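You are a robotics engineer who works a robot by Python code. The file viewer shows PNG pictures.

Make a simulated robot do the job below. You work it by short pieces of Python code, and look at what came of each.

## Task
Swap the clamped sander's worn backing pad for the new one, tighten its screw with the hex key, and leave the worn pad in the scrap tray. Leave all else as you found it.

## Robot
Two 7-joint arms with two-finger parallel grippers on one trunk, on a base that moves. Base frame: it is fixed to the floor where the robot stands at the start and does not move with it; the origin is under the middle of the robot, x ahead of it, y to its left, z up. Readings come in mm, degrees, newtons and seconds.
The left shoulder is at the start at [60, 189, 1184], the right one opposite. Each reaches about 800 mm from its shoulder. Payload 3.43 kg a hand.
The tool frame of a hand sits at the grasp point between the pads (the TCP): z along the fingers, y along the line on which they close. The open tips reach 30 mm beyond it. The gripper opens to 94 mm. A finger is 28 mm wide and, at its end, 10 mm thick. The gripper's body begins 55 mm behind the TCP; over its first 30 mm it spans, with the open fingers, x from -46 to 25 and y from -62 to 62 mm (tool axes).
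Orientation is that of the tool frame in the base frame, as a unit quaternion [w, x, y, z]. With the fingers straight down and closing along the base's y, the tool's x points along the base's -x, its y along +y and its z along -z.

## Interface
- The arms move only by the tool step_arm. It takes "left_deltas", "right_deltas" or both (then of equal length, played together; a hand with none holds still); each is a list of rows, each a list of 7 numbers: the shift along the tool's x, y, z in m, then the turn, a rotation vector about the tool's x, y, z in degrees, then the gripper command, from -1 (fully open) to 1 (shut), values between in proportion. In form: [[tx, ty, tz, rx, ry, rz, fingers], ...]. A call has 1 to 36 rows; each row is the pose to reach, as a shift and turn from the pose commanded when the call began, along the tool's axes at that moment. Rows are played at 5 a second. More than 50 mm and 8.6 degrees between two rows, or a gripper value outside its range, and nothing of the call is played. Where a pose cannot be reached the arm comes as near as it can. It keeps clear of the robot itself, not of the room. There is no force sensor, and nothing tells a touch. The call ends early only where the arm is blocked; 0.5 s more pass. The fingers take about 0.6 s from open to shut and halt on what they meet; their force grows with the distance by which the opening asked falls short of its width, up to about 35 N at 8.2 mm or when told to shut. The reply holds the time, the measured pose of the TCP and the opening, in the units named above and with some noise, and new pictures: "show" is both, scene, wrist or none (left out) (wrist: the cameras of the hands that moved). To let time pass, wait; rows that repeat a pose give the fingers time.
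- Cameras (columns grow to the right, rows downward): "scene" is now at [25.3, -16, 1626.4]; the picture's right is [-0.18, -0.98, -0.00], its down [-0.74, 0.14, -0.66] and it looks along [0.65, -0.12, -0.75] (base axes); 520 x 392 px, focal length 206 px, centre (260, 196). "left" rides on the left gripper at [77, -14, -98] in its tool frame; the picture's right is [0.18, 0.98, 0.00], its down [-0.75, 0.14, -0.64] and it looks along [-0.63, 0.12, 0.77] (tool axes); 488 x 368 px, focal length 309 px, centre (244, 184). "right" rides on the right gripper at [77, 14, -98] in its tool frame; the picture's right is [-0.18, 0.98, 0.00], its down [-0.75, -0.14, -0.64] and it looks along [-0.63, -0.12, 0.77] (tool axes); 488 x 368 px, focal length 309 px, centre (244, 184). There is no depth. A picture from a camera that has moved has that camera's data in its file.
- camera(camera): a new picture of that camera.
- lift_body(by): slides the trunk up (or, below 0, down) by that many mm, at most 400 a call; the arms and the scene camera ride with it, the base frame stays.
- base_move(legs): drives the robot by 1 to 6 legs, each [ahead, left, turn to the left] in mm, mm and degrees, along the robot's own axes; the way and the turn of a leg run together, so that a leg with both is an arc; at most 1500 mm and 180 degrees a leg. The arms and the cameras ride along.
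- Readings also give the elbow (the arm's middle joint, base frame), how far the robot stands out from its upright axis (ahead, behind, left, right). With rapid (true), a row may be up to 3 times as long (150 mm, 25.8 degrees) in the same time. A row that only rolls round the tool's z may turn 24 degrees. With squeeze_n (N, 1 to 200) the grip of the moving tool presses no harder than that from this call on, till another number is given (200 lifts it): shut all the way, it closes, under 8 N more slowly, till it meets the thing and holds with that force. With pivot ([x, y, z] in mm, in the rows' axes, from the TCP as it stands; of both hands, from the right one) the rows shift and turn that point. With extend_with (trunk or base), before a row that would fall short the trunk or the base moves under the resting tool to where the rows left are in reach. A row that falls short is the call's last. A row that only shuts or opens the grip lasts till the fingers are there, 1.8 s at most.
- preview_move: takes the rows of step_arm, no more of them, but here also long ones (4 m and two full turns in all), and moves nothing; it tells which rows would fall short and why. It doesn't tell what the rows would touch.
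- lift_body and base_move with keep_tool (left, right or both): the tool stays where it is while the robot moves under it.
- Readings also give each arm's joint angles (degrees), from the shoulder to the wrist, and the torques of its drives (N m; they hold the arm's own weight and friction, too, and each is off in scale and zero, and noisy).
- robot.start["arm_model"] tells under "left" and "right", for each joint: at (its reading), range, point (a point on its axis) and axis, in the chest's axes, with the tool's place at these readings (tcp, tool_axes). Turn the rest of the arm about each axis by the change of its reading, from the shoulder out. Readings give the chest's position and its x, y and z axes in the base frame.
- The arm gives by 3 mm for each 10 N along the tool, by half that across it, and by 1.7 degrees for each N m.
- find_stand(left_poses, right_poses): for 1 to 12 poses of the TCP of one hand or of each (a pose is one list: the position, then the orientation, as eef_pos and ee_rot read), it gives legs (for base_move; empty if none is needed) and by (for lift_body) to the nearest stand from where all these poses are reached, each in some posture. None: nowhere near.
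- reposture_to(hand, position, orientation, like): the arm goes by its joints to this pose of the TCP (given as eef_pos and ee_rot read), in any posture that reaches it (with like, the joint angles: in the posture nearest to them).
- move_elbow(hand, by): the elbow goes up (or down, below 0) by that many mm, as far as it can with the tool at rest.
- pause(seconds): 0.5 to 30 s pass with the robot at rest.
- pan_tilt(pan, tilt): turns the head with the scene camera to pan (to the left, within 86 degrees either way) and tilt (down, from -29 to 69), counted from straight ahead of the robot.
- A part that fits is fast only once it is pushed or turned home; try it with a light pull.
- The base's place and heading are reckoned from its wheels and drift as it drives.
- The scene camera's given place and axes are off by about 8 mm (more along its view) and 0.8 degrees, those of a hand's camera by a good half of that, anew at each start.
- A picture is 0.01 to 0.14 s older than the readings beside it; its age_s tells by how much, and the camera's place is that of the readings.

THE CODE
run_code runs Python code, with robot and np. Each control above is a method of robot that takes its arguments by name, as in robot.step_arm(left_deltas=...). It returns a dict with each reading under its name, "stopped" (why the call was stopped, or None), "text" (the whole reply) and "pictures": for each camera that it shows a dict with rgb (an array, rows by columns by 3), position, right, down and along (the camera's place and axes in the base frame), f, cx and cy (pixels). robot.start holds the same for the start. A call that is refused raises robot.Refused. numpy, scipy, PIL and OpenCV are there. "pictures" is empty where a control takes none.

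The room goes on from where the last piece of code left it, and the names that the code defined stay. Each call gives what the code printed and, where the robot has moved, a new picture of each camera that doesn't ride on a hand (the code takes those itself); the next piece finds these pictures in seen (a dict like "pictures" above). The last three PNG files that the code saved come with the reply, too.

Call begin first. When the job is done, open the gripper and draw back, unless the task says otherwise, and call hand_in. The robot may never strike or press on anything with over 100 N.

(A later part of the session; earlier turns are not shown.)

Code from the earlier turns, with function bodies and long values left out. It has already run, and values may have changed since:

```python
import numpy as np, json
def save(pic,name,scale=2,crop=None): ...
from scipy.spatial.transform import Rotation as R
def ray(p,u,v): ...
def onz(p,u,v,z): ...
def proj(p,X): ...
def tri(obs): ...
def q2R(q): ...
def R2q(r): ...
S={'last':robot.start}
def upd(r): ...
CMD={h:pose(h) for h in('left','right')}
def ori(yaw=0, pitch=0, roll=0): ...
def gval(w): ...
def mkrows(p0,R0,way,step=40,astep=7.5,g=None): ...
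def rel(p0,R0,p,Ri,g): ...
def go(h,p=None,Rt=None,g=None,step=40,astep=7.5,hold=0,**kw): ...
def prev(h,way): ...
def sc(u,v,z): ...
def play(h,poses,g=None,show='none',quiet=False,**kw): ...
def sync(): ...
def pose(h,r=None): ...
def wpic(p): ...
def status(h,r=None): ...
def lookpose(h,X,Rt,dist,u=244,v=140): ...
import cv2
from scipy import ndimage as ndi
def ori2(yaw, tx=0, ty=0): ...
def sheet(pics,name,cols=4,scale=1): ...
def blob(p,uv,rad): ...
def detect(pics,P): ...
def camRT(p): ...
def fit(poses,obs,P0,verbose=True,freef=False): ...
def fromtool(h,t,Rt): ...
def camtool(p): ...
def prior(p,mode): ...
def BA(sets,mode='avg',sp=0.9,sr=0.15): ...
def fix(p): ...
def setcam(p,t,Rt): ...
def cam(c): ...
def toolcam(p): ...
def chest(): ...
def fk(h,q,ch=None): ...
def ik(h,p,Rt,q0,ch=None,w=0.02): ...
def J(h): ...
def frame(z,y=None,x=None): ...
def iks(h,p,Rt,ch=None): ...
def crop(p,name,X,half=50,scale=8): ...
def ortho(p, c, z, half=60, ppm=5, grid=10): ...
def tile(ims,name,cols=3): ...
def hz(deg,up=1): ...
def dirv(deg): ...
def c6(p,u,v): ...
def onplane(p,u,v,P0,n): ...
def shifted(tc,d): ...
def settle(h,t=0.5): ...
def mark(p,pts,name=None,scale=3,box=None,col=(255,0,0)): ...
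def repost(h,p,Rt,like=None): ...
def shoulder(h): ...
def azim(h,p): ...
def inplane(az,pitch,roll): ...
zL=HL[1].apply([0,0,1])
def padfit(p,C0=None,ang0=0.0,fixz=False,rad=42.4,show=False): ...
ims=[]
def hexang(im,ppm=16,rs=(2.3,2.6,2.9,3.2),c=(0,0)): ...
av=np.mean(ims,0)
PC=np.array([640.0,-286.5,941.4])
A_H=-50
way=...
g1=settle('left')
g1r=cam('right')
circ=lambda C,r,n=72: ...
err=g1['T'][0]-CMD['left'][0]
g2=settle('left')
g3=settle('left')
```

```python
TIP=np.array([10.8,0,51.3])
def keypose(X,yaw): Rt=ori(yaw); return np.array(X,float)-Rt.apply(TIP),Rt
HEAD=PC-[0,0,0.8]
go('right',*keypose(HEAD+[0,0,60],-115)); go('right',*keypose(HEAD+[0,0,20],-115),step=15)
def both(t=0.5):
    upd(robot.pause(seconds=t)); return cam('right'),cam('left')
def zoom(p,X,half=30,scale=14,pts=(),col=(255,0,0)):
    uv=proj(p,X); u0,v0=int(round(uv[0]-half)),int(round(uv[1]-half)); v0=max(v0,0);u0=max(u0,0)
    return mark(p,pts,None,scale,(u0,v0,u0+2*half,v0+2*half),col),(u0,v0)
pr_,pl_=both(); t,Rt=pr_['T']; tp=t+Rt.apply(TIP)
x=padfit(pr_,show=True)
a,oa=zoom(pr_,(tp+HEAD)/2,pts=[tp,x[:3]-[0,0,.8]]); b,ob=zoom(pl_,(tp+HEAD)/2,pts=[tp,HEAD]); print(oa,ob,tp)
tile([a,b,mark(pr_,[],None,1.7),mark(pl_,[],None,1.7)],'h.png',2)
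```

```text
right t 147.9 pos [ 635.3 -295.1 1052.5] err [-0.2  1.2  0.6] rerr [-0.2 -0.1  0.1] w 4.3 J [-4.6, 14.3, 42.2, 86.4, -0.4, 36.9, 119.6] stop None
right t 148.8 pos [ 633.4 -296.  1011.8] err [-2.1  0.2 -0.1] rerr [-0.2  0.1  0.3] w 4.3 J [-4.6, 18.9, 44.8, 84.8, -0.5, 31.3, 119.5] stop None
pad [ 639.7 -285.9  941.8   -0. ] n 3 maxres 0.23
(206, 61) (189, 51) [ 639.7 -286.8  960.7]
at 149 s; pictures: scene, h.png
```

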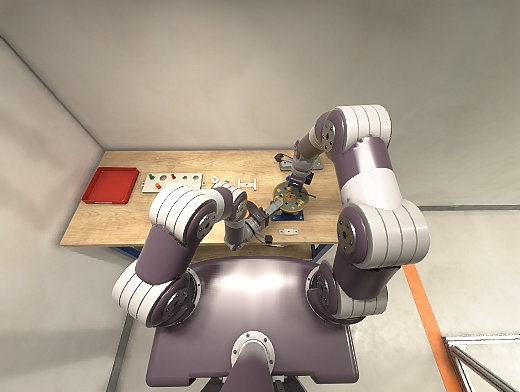

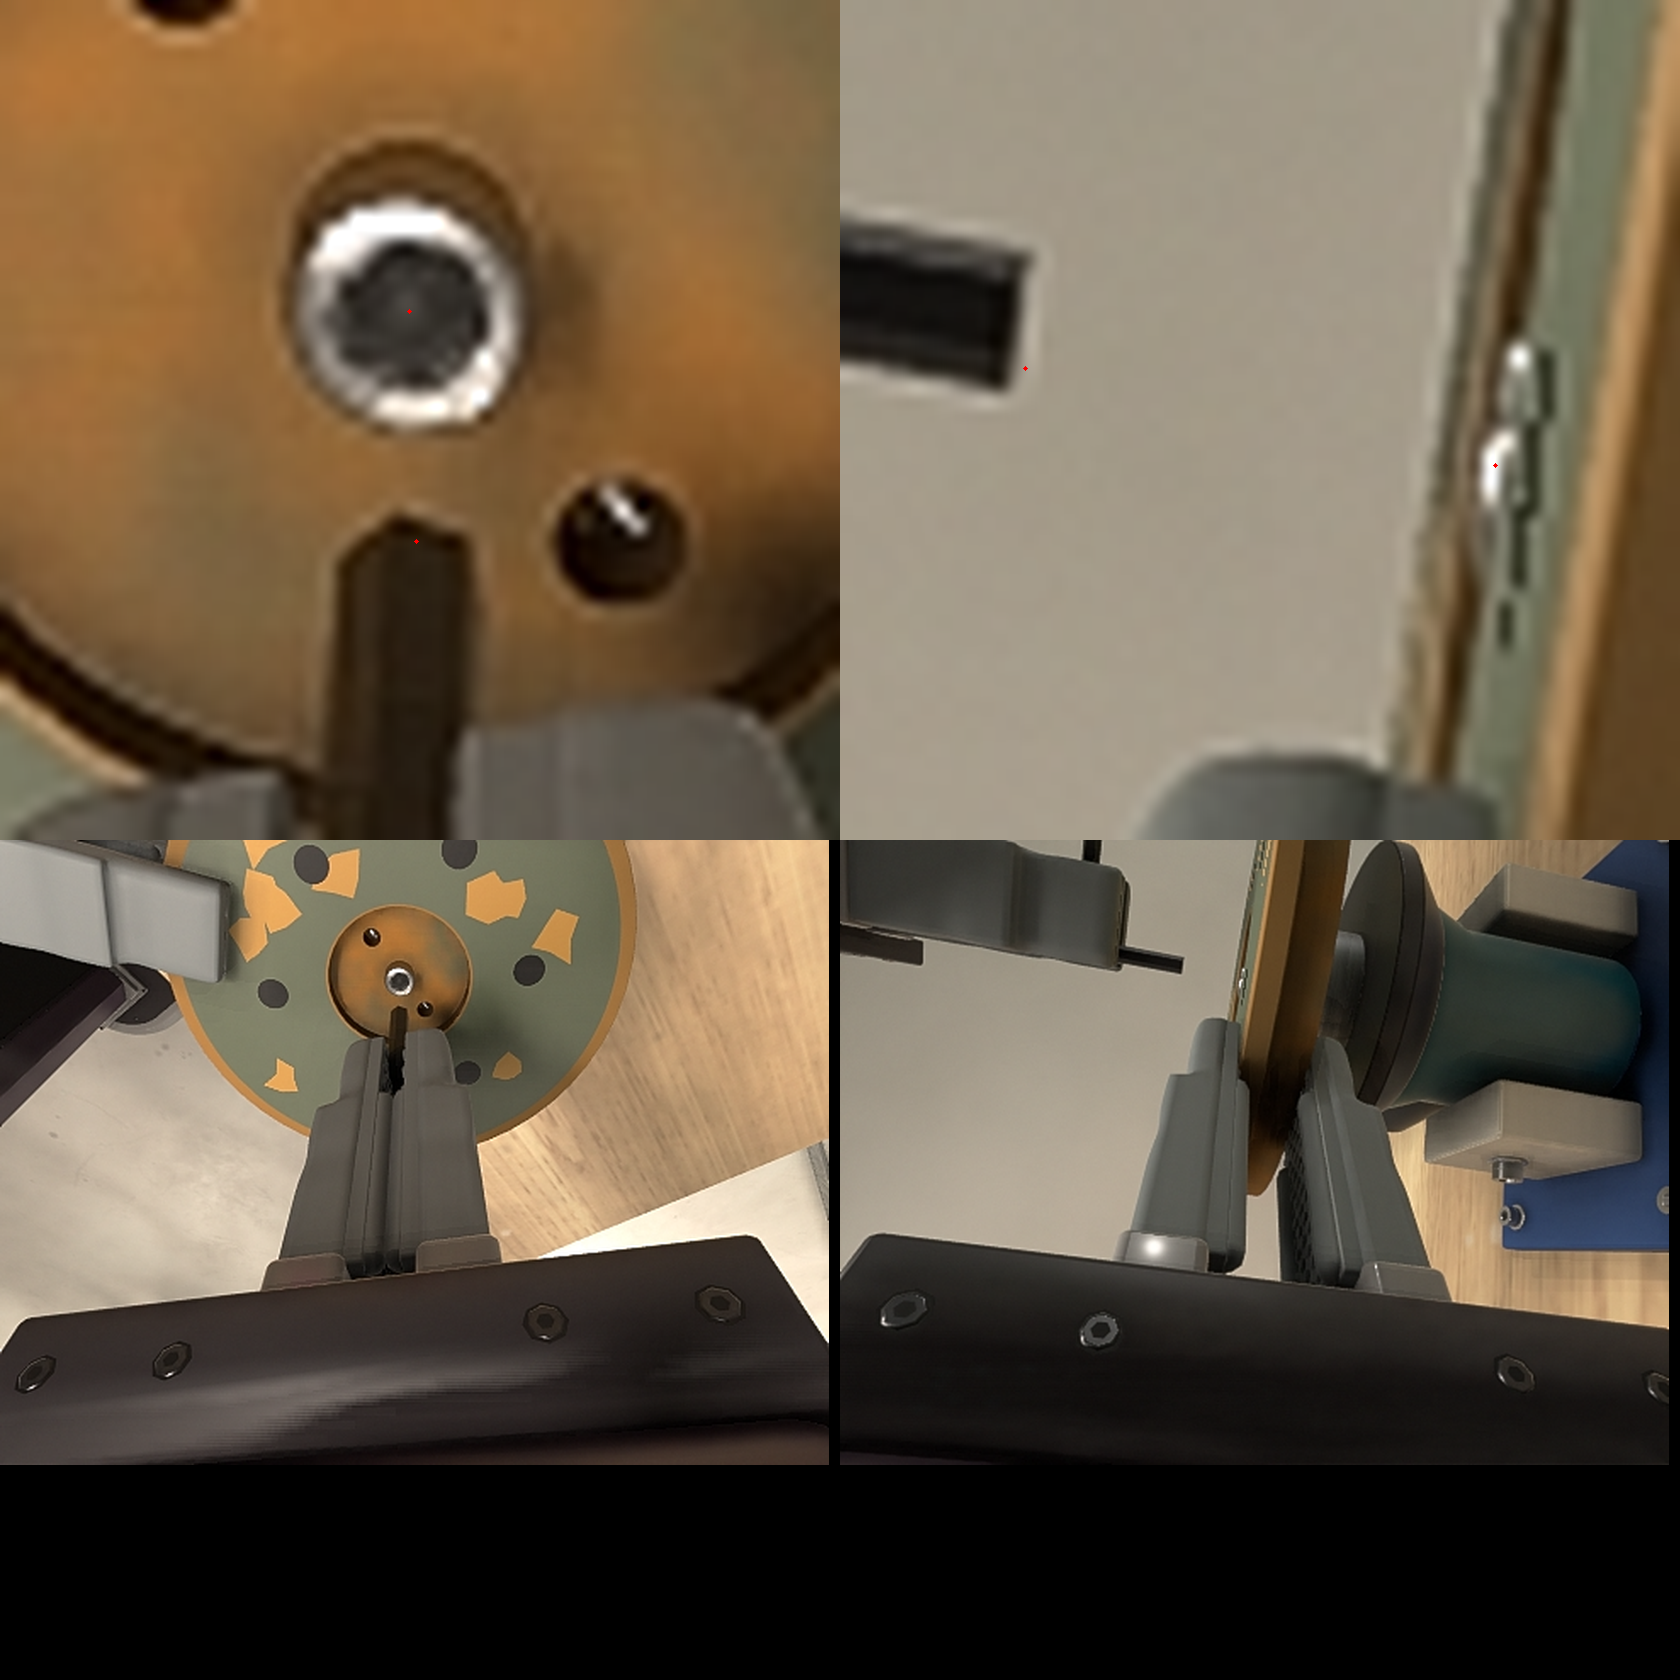

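```python
def anchor(p,X,u,v):
    # shift the camera sideways so that X appears at (u,v)
    o,d=ray(p,u,v); X=np.array(X,float); q=dict(p); q['position']=X-d*((X-o)@d); return q
TIPPX=(206+406/14,61+585/14)
qr=anchor(pr_,HEAD,206+410/14,61+315/14); ql=anchor(pl_,HEAD,189+663/14,51+458/14)
print(qr['position']-pr_['position'],ql['position']-pl_['position'])
T,e=tri([(qr,*TIPPX),(ql,189+180/14,51+323/14)]); print(T-HEAD,e)
t,Rt=pr_['T']; t=t+qr['position']-pr_['position']; print('tip in tool',Rt.inv().apply(T-t).round(2).tolist())
x=padfit(pr_)
o=ortho(qr,HEAD[:2],HEAD[2],8,40,0); print([(round(abs(z),1),round(np.degrees(np.angle(z))/6,1)) for z in hexang(o,40,(2.7,3.0,3.3,3.6))]); tile([o],'o.png',1)
```

```text
[ 0.5 -0.4 -0. ] [0.2 0.3 0.3]
[-0.9 -1.6 20.8] [0.0, 0.0]
tip in tool [9.52, -0.62, 50.54]
[(np.float64(8.3), np.float64(3.8)), (np.float64(7.8), np.float64(8.1)), (np.float64(6.1), np.float64(15.0)), (np.float64(4.4), np.float64(16.5))]
at 149 s; pictures: o.png
```

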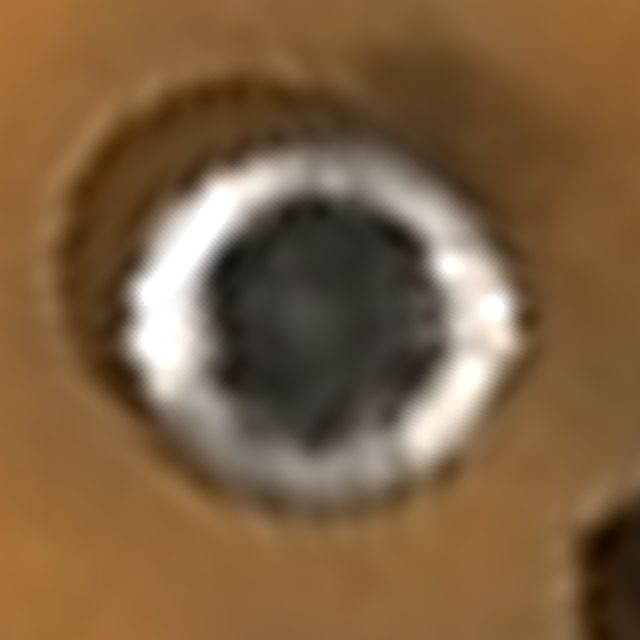

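```python
TIP=np.array([9.5,-0.6,50.5])
LHEADPX=(189+663/14,51+458/14)
def sideview(pl,half=20,ppm=16,zc=8,px=None):
    # picture in the upright plane through the screw, facing the left camera; columns: s (to the camera's right), rows: height
    q=anchor(pl,HEAD,*px) if px is not None else pl
    d=HEAD-q['position']; d[2]=0; d/=np.linalg.norm(d); s=np.array([d[1],-d[0],0])
    n=int(2*half*ppm); a=(np.arange(n)+0.5)/ppm-half
    P=HEAD+a[None,:,None]*s+(zc-a)[:,None,None]*np.array([0,0,1.])
    uv=proj(q,P)-0.5
    im=cv2.remap(pl['rgb'].astype(np.uint8),uv[...,0].astype(np.float32),uv[...,1].astype(np.float32),cv2.INTER_CUBIC)
    return im,s,a,zc-a
def sidemeas(pl,z0=8,z1=13,px=None):
    im,s,a,z=sideview(pl,px=px); g=im.astype(float).mean(2)
    prof=g[(z>z0)&(z<z1)].mean(0); m=np.abs(a)<9; hi=np.median(prof[(np.abs(a)>7)&(np.abs(a)<12)]); lo=prof[m].min()
    w=np.clip(((hi-prof)/(hi-lo)-0.3)/0.3,0,1)*m; sc_=(w*a).sum()/w.sum()
    col=g[:,np.abs(a-sc_)<1.2].mean(1); i=np.argmin(np.abs(z-z0))
    while i<len(z)-1 and col[i]<(hi+lo)/2: i+=1
    im=im.copy()
    for zz in range(-10,29,2):
        i2=int((z[0]-zz)*16); cv2.line(im,(0,i2),(20 if zz%10 else 60,i2),(255,0,0),1)
    cv2.line(im,(320,0),(320,639),(0,255,255),1)
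    return sc_,z[i],s,im
def look(name='h.png',C0=None,ang=0):
    pr_,pl_=both(); t,Rt=pr_['T']; tp=t+Rt.apply(TIP); x=padfit(pr_,C0,ang)
    off=tp-(x[:3]-[0,0,0.8]) if x is not None else tp-HEAD
    sc_,zt,s,im=sidemeas(pl_)
    print('right cam: tip-head',off.round(2).tolist(),'pad ang',None if x is None else round(x[3],1),'| along s',round(off@s,2),' left cam: s',round(sc_,2),'ztip',round(zt,2),'| world tip',tp-HEAD,'w',S['last']['right_grip_width'],'tq',S['last']['right_joint torques'])
    a,_=zoom(pr_,tp,23,14,pts=[tp]+([x[:3]-[0,0,.8]] if x is not None else []))
    if name: tile([a,im],name,2)
    return off,pr_,pl_,a,im
go('right',*keypose(HEAD+[0,0,4],-115),step=6)
off,pr_,pl_,_,_=look()
```

```text
right t 150.4 pos [ 636.  -294.3  995.4] err [-0.6  1.1  0.3] rerr [-0.2  0.1  0.3] w 4.3 J [-4.6, 21.4, 45.4, 83.5, -0.5, 29.6, 119.6] stop None
right cam: tip-head [0.78, -1.13, 3.87] pad ang -0.2 | along s 0.61  left cam: s 0.41 ztip 3.97 | world tip [ 1.3 -0.2  4.2] w 4.3 tq [-0.22, -12.39, -9.12, -3.2, 0.03, 0.0, -0.01]
at 151 s; pictures: scene, h.png
```

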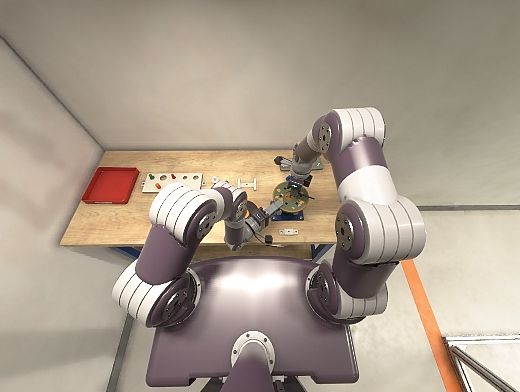

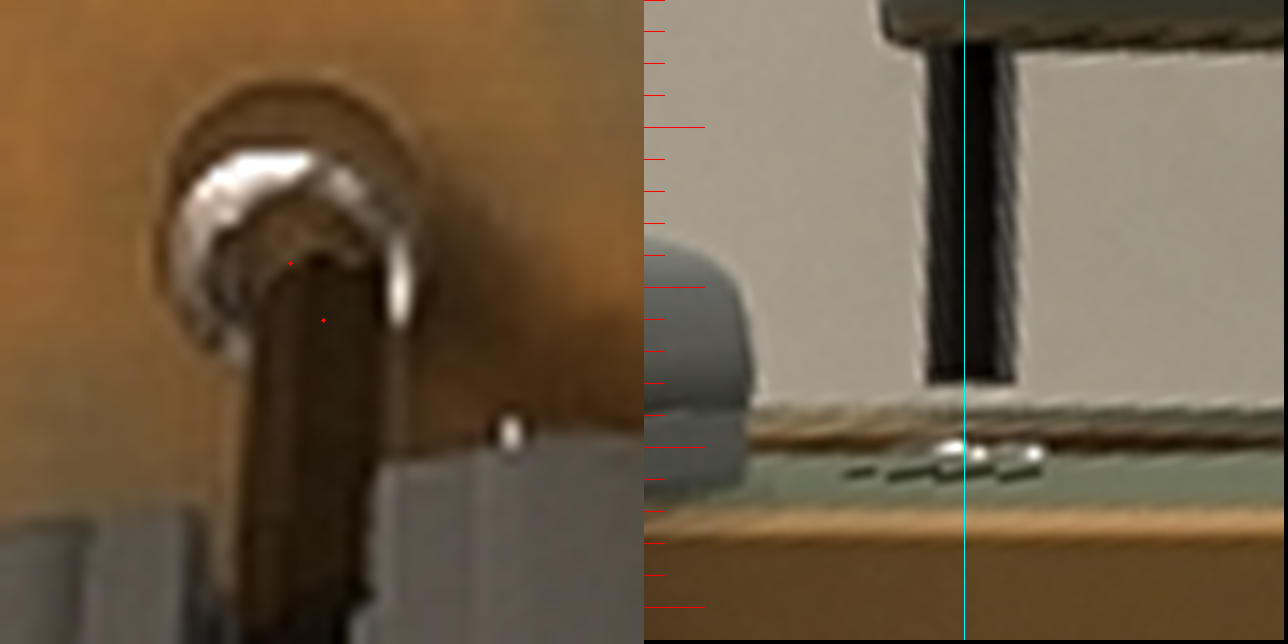

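```python
def nudge(h,d,**kw): return go(h,CMD[h][0]+np.array(d,float),**kw)
nudge('right',[-off[0],-off[1],-2],hold=1)
off,pr_,pl_,a1_,b1_=look(None)
nudge('right',[-off[0]*0.8,-off[1]*0.8,-1],hold=1)
off,pr_,pl_,a2_,b2_=look(None)
tile([a1_,b1_,a2_,b2_],'h.png',2)
```

```text
right t 151.4 pos [ 636.1 -294.9  992.8] err [ 0.4 -0.6 -0.3] rerr [-0.2 -0.1  0.3] w 4.3 J [-4.9, 21.8, 45.5, 83.3, -0.5, 29.3, 119.9] stop None
right cam: tip-head [0.83, 0.57, 1.43] pad ang -0.2 | along s -0.9  left cam: s -1.14 ztip 0.59 | world tip [1.3 0.7 1.9] w 4.3 tq [-0.41, -12.32, -9.1, -3.11, 0.03, 0.04, 0.02]
right t 152.4 pos [ 636.  -294.8  992.9] err [ 1.  -0.1  0.8] rerr [-0.2 -0.1  0.3] w 4.3 J [-4.9, 21.7, 45.5, 83.3, -0.5, 29.3, 119.9] stop None
right cam: tip-head [0.83, 0.58, 1.44] pad ang -0.2 | along s -0.9  left cam: s -1.12 ztip 0.66 | world tip [1.3 0.7 1.9] w 4.3 tq [-0.36, -12.49, -9.01, -2.94, 0.06, 0.02, 0.0]
at 153 s; pictures: scene, h.png
```

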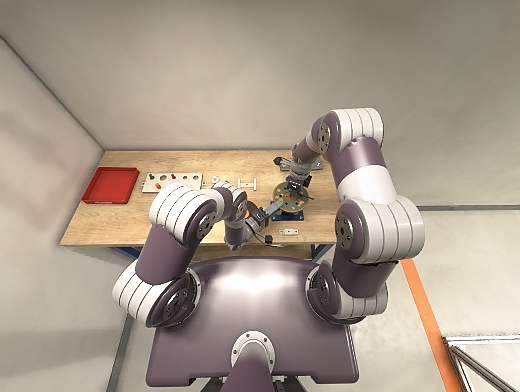

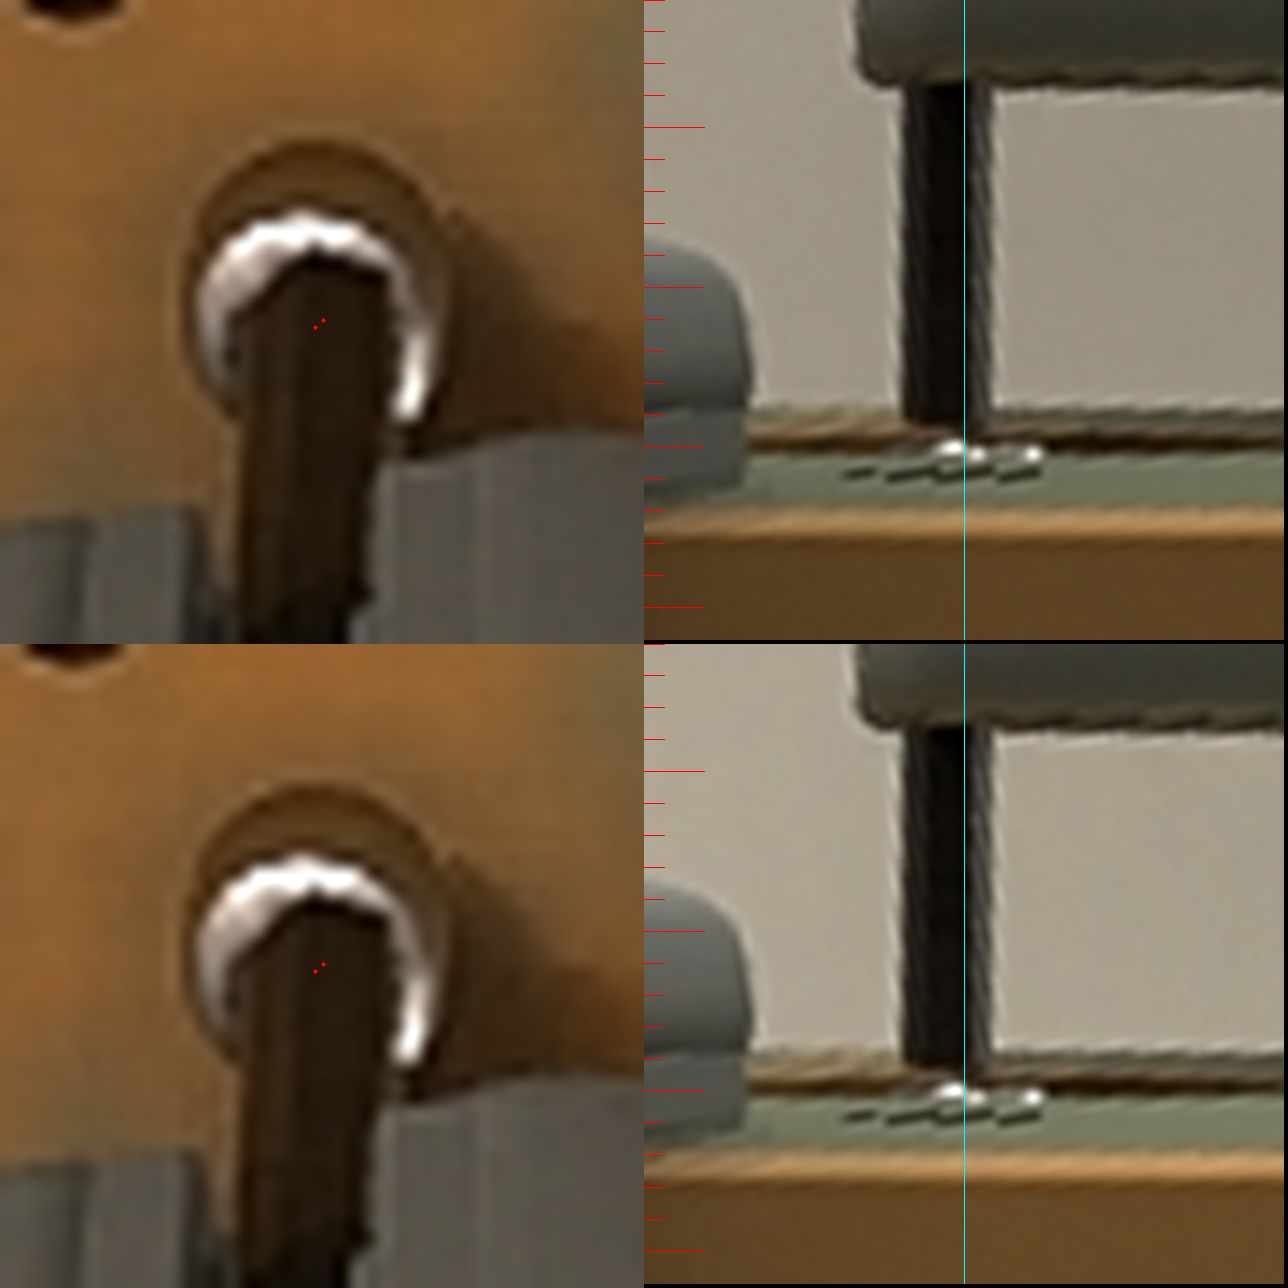

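```python
def servo(zwant=1.5,tol=0.4,n=8,gain=0.7,**kw):
    for i in range(n):
        off,pr_,pl_,a,b=look(None,**kw)
        if np.hypot(off[0],off[1])<tol: return off
        dz=zwant-off[2]; dz=0 if abs(dz)<0.8 else dz*0.6
        nudge('right',[-off[0]*gain,-off[1]*gain,dz],hold=1,quiet=True)
    return off
off=servo()
print(CMD['right'][0])
nudge('right',[0,0,-4.5],step=1.5,hold=1)
off,pr_,pl_,a2_,b2_=look()
```

```text
right cam: tip-head [0.82, 0.58, 1.44] pad ang -0.2 | along s -0.9  left cam: s -1.12 ztip 0.66 | world tip [1.3 0.7 1.9] w 4.3 tq [-0.47, -12.5, -9.03, -3.12, 0.07, 0.01, -0.01]
right cam: tip-head [-0.66, -0.16, 0.88] pad ang -0.1 | along s 0.46  left cam: s 0.23 ztip 0.53 | world tip [-0.1  0.4  1.2] w 4.3 tq [-0.17, -12.46, -9.04, -2.91, 0.04, 0.01, 0.01]
right cam: tip-head [-0.66, -0.16, 0.88] pad ang -0.1 | along s 0.46  left cam: s 0.23 ztip 0.53 | world tip [-0.1  0.4  1.2] w 4.3 tq [-0.42, -12.4, -8.91, -2.99, 0.04, 0.02, 0.02]
right cam: tip-head [0.31, -0.73, 0.78] pad ang -0.1 | along s 0.5  left cam: s 0.21 ztip 0.53 | world tip [ 0.3 -0.2  1. ] w 4.3 tq [-0.3, -12.5, -9.06, -3.22, 0.06, 0.02, 0.02]
right cam: tip-head [0.47, 0.35, 0.11] pad ang -0.1 | along s -0.53  left cam: s -0.79 ztip 0.53 | world tip [-0.4  1.9 -0.2] w 4.3 tq [-0.36, -12.41, -9.04, -2.85, 0.05, -0.01, -0.01]
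right cam: tip-head [0.29, 0.31, 1.06] pad ang -0.2 | along s -0.41  left cam: s -0.67 ztip 0.72 | world tip [-0.1  1.6  1.7] w 4.3 tq [-0.39, -12.79, -9.0, -2.79, 0.05, -0.06, -0.03]
right cam: tip-head [-0.79, -0.21, 2.08] pad ang -0.1 | along s 0.57  left cam: s 0.34 ztip 1.72 | world tip [-1.2  0.8  2.3] w 4.3 tq [-0.43, -12.4, -8.91, -3.08, 0.06, 0.01, 0.01]
right cam: tip-head [0.28, -0.24, 2.1] pad ang -0.1 | along s 0.07  left cam: s -0.18 ztip 1.78 | world tip [-0.1  0.2  2.4] w 4.3 tq [-0.32, -12.35, -9.1, -3.02, 0.03, 0.01, 0.01]
[ 635.2 -294.7  992.9]
right t 161.9 pos [ 634.4 -294.1  991.2] err [-0.9  0.5  2.8] rerr [-0.   0.1  0.1] w 4.3 J [-4.7, 22.1, 45.6, 83.2, -0.3, 29.1, 119.5] stop None
right cam: tip-head [-0.19, -0.26, -0.87] pad ang -0.2 | along s 0.31  left cam: s 0.07 ztip 0.47 | world tip [-1.2  0.4 -0.7] w 4.3 tq [0.02, -11.63, -8.72, -3.23, -0.03, -0.52, 0.03]
at 162 s; pictures: scene, h.png
```

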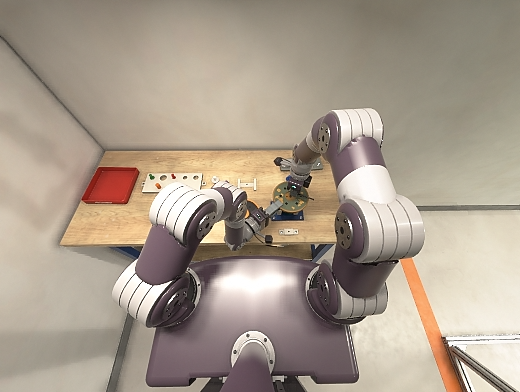

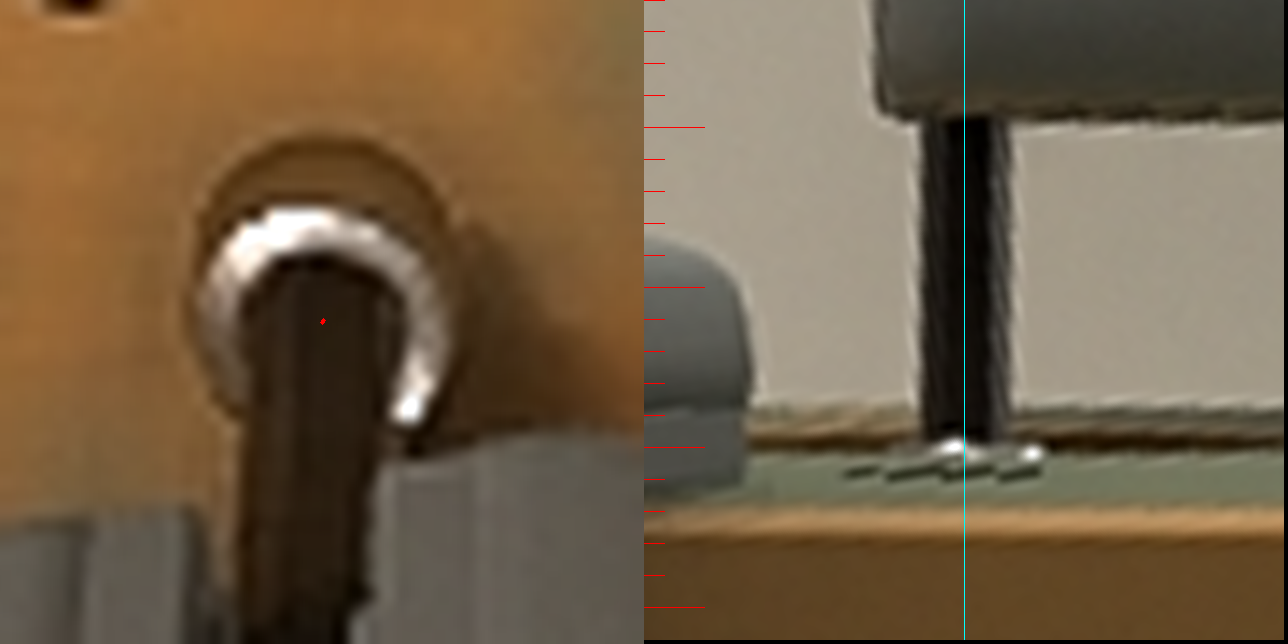

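```python
PIV=np.array([9.5,0,50.5])
def yaw_of(h='right'):
    x=CMD[h][1].apply([-1,0,0]); return np.degrees(np.arctan2(x[1],x[0]))
def turn(d,dz=0,astep=4,hold=0,h='right',piv=None,**kw):
    piv=PIV if piv is None else np.array(piv,float)
    p0,R0=CMD[h]; X=p0+R0.apply(piv); n=max(1,int(np.ceil(abs(d)/astep))); ps_=[]
    for i in range(1,n+1):
        Ri=R.from_euler('z',d*i/n,degrees=True)*R0; ps_.append((X+[0,0,dz*i/n]-Ri.apply(piv),Ri))
    return play(h,ps_+[ps_[-1]]*hold,**kw)
ims=[]
for d in (8,-16):
    turn(d,astep=2,dz=-0.5); off,pr_,pl_,a,b=look(None); ims+=[a,b]
tile(ims,'h.png',2)
```

```text
right t 163.5 pos [ 635.7 -295.1  988.4] err [-0.8  0.1  0.5] rerr [-0.1  0.2 -0.1] w 4.3 J [-4.7, 22.6, 45.5, 82.9, -0.4, 29.0, 111.9] stop None
right cam: tip-head [-0.32, -0.26, -3.26] pad ang -0.0 | along s 0.38  left cam: s 0.14 ztip 0.47 | world tip [-1.3  0.3 -2.9] w 4.3 tq [-0.94, -12.57, -8.88, -3.0, 0.23, 0.01, -0.02]
right t 165.9 pos [ 634.5 -294.6  988.2] err [ 0.4 -0.5  0.8] rerr [-0.2  0.2  0.4] w 4.3 J [-4.8, 22.5, 45.5, 83.2, -0.4, 28.9, 127.6] stop None
right cam: tip-head [-0.34, -0.18, -3.12] pad ang -0.1 | along s 0.33  left cam: s -0.03 ztip 0.47 | world tip [-0.4 -0.1 -2.8] w 4.3 tq [-0.48, -11.72, -8.77, -3.06, 0.19, -0.3, 0.08]
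at 166 s; pictures: scene, h.png
```

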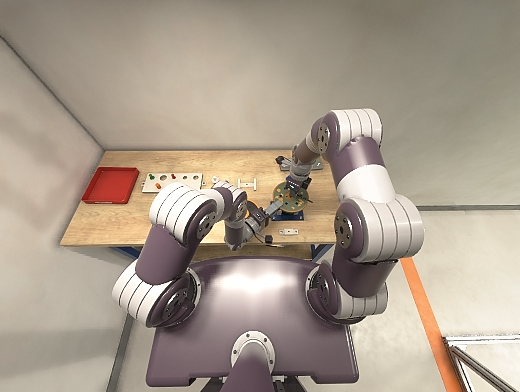

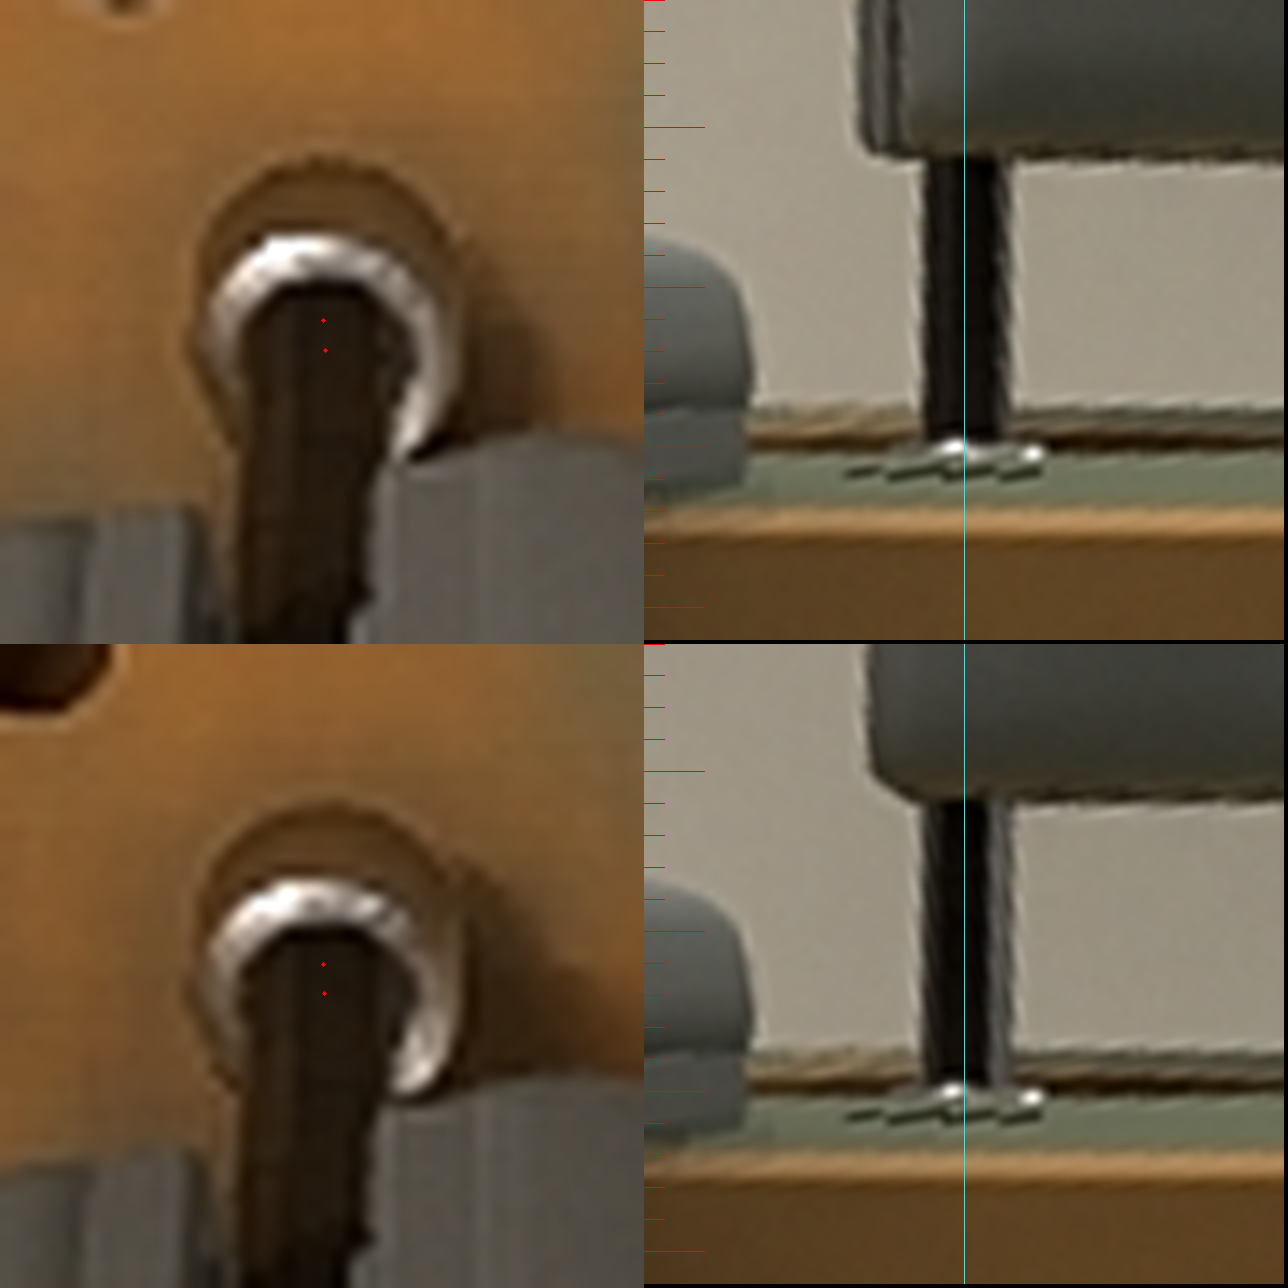

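```python
nudge('right',[0,0,-1.5],quiet=True)
ims=[]
for i in range(5):
    turn(10,astep=2); print('yaw',round(yaw_of(),1)); off,pr_,pl_,a,b=look(None); ims+=[a,b]
    if S['last']['right_grip_width']>6 or off[2]>-2: break
tile(ims[-4:],'h.png',2)
```

```text
right t 168.1 pos [ 634.8 -293.5  987.8] err [-0.7  1.3  1.9] rerr [-0.2  0.2 -0.1] w 4.3 J [-4.7, 22.8, 45.3, 83.0, -0.3, 29.0, 118.0] stop None
yaw -113.0
right cam: tip-head [-0.15, -0.22, -3.34] pad ang -0.0 | along s 0.26  left cam: s -0.77 ztip 1.03 | world tip [-1.2  1.2 -3.2] w 4.3 tq [-0.74, -11.01, -8.36, -3.39, 0.27, -0.71, -0.01]
right t 169.9 pos [ 636.  -294.3  988. ] err [-1.2  1.   2.1] rerr [-0.4  0.  -0.1] w 4.3 J [-4.8, 23.1, 45.1, 82.8, -0.9, 28.9, 108.5] stop None
yaw -103.0
right cam: tip-head [0.05, 0.04, -3.38] pad ang 0.0 | along s -0.06  left cam: s -0.66 ztip 1.16 | world tip [-0.8  0.4 -3.1] w 4.3 tq [-1.44, -9.93, -7.5, -2.69, 0.31, -0.7, 0.0]
right t 171.8 pos [ 638.5 -295.3  988.6] err [-0.3  0.2  2.7] rerr [-0.2  0.4 -0.2] w 4.3 J [-4.6, 23.6, 44.7, 82.4, -0.4, 29.6, 97.8] stop None
yaw -93.0
right cam: tip-head [-0.06, 0.11, -3.37] pad ang 0.2 | along s -0.07  left cam: s -0.66 ztip 1.22 | world tip [-0.4  0.2 -2.8] w 4.3 tq [-1.05, -10.47, -7.73, -2.85, 0.27, -0.42, 0.01]
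right t 173.5 pos [ 639.5 -294.2  989.1] err [-0.9  1.3  3.2] rerr [-0.3  0.3 -0.1] w 4.3 J [-4.7, 23.8, 44.5, 82.2, -0.6, 29.7, 88.1] stop None
yaw -83.0
right cam: tip-head [-0.0, 0.04, -3.43] pad ang -0.0 | along s -0.03  left cam: s -0.54 ztip 1.22 | world tip [-0.4  0.3 -2.6] w 4.3 tq [-1.05, -10.43, -7.76, -2.62, 0.26, -0.34, 0.02]
right t 175.2 pos [ 642.  -293.5  988.3] err [-0.   1.7  2.4] rerr [-0.2 -0.1 -0.2] w 4.3 J [-4.8, 23.8, 44.4, 82.3, -0.8, 29.3, 78.3] stop None
yaw -73.0
right cam: tip-head [0.02, 0.1, -3.27] pad ang -0.1 | along s -0.1  left cam: s -0.54 ztip 1.28 | world tip [-0.3  1.  -3.3] w 4.3 tq [-1.1, -10.29, -7.12, -1.9, 0.25, 0.14, -0.02]
at 176 s; pictures: scene, h.png
```

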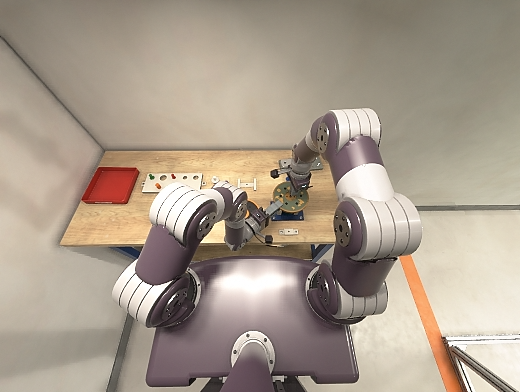

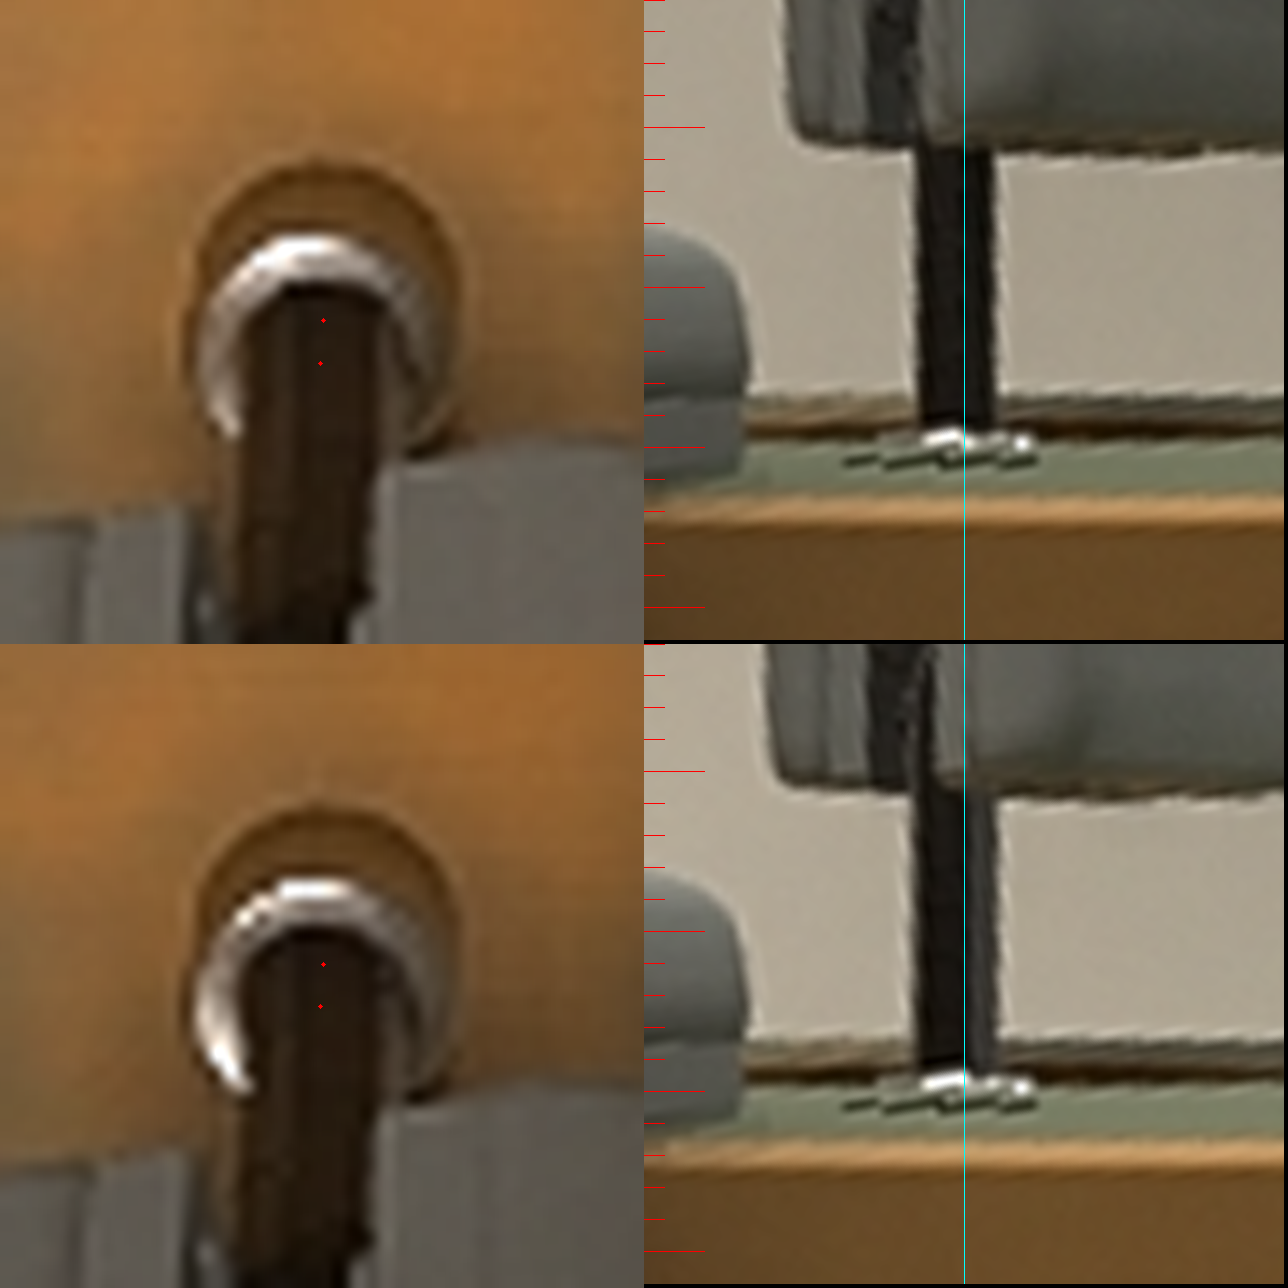

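```python
LREF={k:ql[k] for k in('position','right','down','along')}
_sv=sideview
def sideview(pl,half=20,ppm=16,zc=8,px=None):
    q=dict(pl); q.update(LREF); return _sv(q,half,ppm,zc,None)
def headzoom(pl): 
    im=sideview(pl,half=10,ppm=32,zc=2)[0][160:480].copy()
    for zz in range(-3,8): cv2.line(im,(0,int((7-zz)*32)),(40 if zz else 100,int((7-zz)*32)),(255,0,0),1)
    return im
ims=[headzoom(pl_)]
for i in range(4):
    turn(58,astep=4,dz=0.2); print('yaw',round(yaw_of(),1)); off,pr_,pl_,a,b=look(None); ims+=[headzoom(pl_)]
    if S['last']['right_grip_width']>6 or off[2]>-1.5 or S['fail']: break
tile(ims,'o.png',3); tile([a,b,mark(pr_,[],None,1.3),mark(pl_,[],None,1.3)],'h.png',2)
```

```text
right t 179.0 pos [ 647.6 -286.8  989.1] err [-0.8  1.7  3. ] rerr [-0.4 -0.2  0.1] w 4.3 J [-5.6, 25.3, 43.2, 81.3, -0.7, 30.1, 21.0] stop None
yaw -15.0
right cam: tip-head [0.48, 0.04, -3.29] pad ang 0.0 | along s -0.26  left cam: s -0.54 ztip 1.03 | world tip [-1.5  0.5 -2.4] w 4.3 tq [-0.6, -10.64, -7.33, -2.39, 0.18, -0.22, -0.02]
right t 182.8 pos [ 645.  -279.7  988.5] err [-1.2 -0.1  2.2] rerr [-0.2  0.2 -0.1] w 4.3 J [-6.8, 25.6, 42.6, 81.7, -0.4, 30.2, -36.1] stop None
yaw 43.0
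right cam: tip-head [0.68, 0.3, -3.04] pad ang 0.0 | along s -0.59  left cam: s -0.51 ztip 0.97 | world tip [-0.4  0.4 -2.5] w 4.3 tq [-1.11, -10.34, -7.82, -3.25, 0.23, -0.86, 0.02]
right t 186.8 pos [ 636.9 -276.3  988.8] err [-0.5  0.4  2.3] rerr [-0.3 -0.2 -0.2] w 4.3 J [-7.6, 23.9, 43.3, 84.2, -0.9, 28.4, -92.6] stop None
yaw 101.0
right cam: tip-head [0.38, 0.85, -2.81] pad ang -0.1 | along s -0.92  left cam: s -0.59 ztip 1.03 | world tip [-0.4  0.5 -2.3] w 4.3 tq [-1.1, -11.42, -8.12, -2.59, 0.24, -0.1, 0.0]
right t 190.8 pos [ 629.4 -282.   988.8] err [-1.   0.7  2.1] rerr [-0.3 -0.2 -0.1] w 4.3 J [-6.7, 21.7, 44.3, 85.6, -0.8, 28.1, -151.7] stop None
yaw 159.0
right cam: tip-head [-0.12, 1.05, -2.82] pad ang -0.1 | along s -0.86  left cam: s -0.55 ztip 1.16 | world tip [-0.1  1.1 -2.5] w 4.3 tq [-0.84, -10.21, -7.38, -2.49, 0.25, -0.2, 0.0]
at 191 s; pictures: scene, o.png, h.png
```

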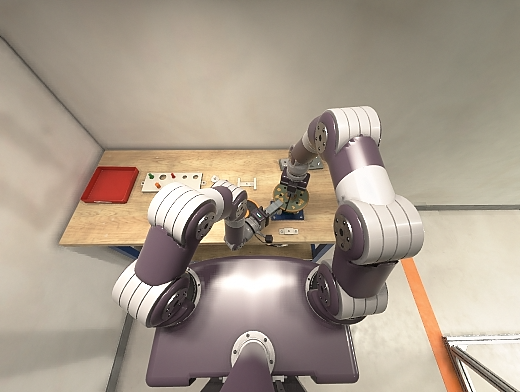

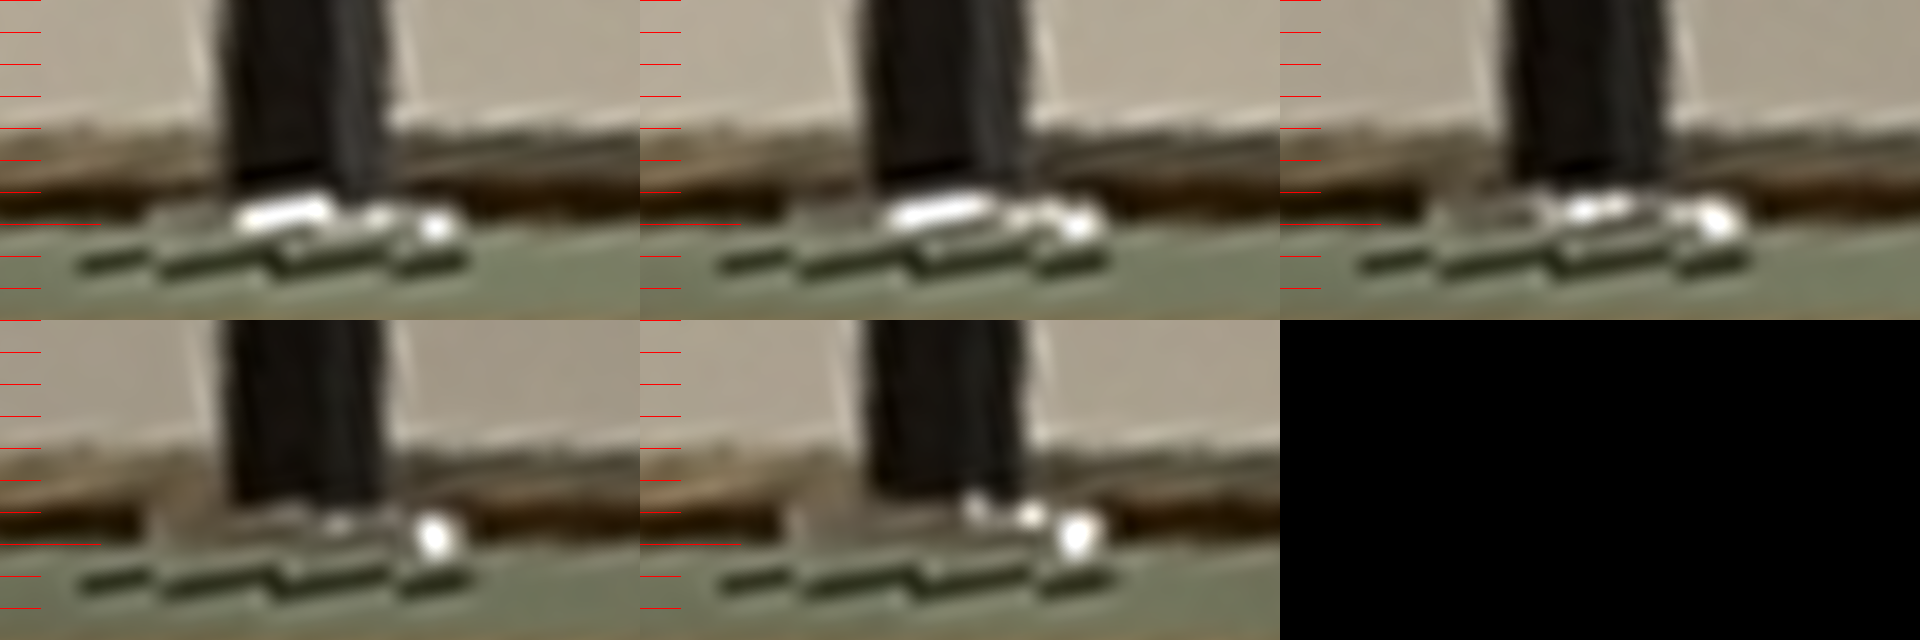

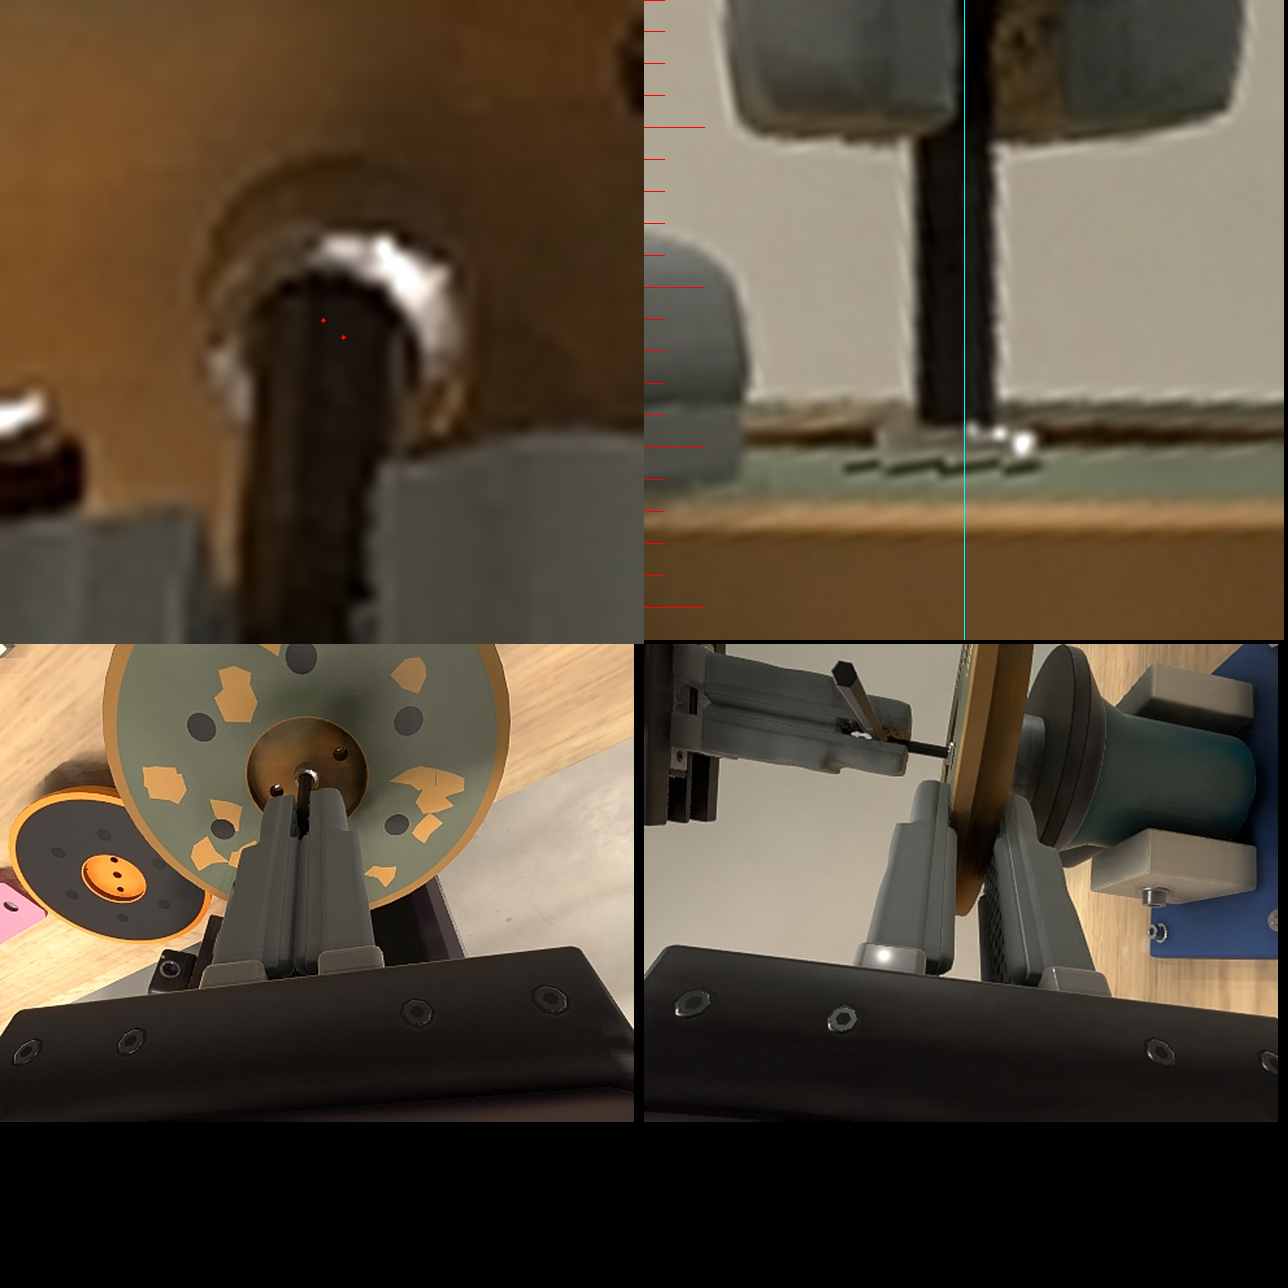

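```python
import io,contextlib
def quiet(f,*a,**k):
    with contextlib.redirect_stdout(io.StringIO()): return f(*a,**k)
ST={'hh':0.6,'yaw':159.0}
def tipcmd(): return CMD['right'][0]+CMD['right'][1].apply(PIV)
def yturn(d,**k): 
    r=turn(d,**k); ST['yaw']+=d; return r
def stroke(sign=1,yend=172,back=307,ang=0,press=1.8):
    # lift, swing back, reseat, turn
    hh=ST['hh']
    yturn(-sign*7,quiet=True); nudge('right',[0,0,9],step=3,quiet=True)
    yturn(-sign*(back-7),astep=8,quiet=True)
    nudge('right',[0,0,HEAD[2]+hh+2.5-tipcmd()[2]],step=2,quiet=True)
    off=quiet(servo,zwant=hh+2.0,tol=0.55,ang=ang); print('hover',off.round(2).tolist(),end=' ')
    nudge('right',[0,0,-(off[2]-hh)-3.3-press],step=1.5,quiet=True)
    yturn(sign*20,astep=3,quiet=True)
    off,pr_,pl_,a,b=quiet(look,None,ang=ang); print('seated depth',round(off[2]-hh,2),end=' ')
    rem=yend-ST['yaw']
    yturn(rem,dz=rem/360,astep=5,quiet=True)
    off2,pr_,pl_,a,b=quiet(look,None,ang=ang); ST['hh']=off2[2]+3.35
    print('end',off2.round(2).tolist(),'hh',round(ST['hh'],2),'w',S['last']['right_grip_width'],'tq',S['last']['right_joint torques'],'zerr',round(pose('right')[0][2]-CMD['right'][0][2],1))
    return pr_,pl_,a,b
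yturn(13)
ims=[headzoom(pl_)]
for i in range(2):
    pr_,pl_,a,b=stroke(); ims.append(headzoom(pl_))
tile(ims+[a,b],'o.png',3)
```

```text
right t 192.3 pos [ 629.2 -284.   987.7] err [-0.7  0.8  1. ] rerr [-0.3  0.3 -0.3] w 4.3 J [-6.5, 21.9, 44.0, 85.6, -0.8, 28.5, -164.8] stop None
hover [-0.12, 0.19, 2.46] seated depth -3.34 end [-0.37, 0.94, -2.02] hh 1.33 w 4.3 tq [-1.21, -9.82, -6.45, -1.55, 0.36, 0.4, -0.03] zerr 1.3
hover [-0.33, -0.22, 3.34] seated depth -3.36 end [-0.09, 0.41, -1.3] hh 2.05 w 4.3 tq [0.24, -10.73, -7.55, -2.82, -0.12, -0.32, 0.01] zerr 1.9
at 250 s; pictures: scene, o.png
```

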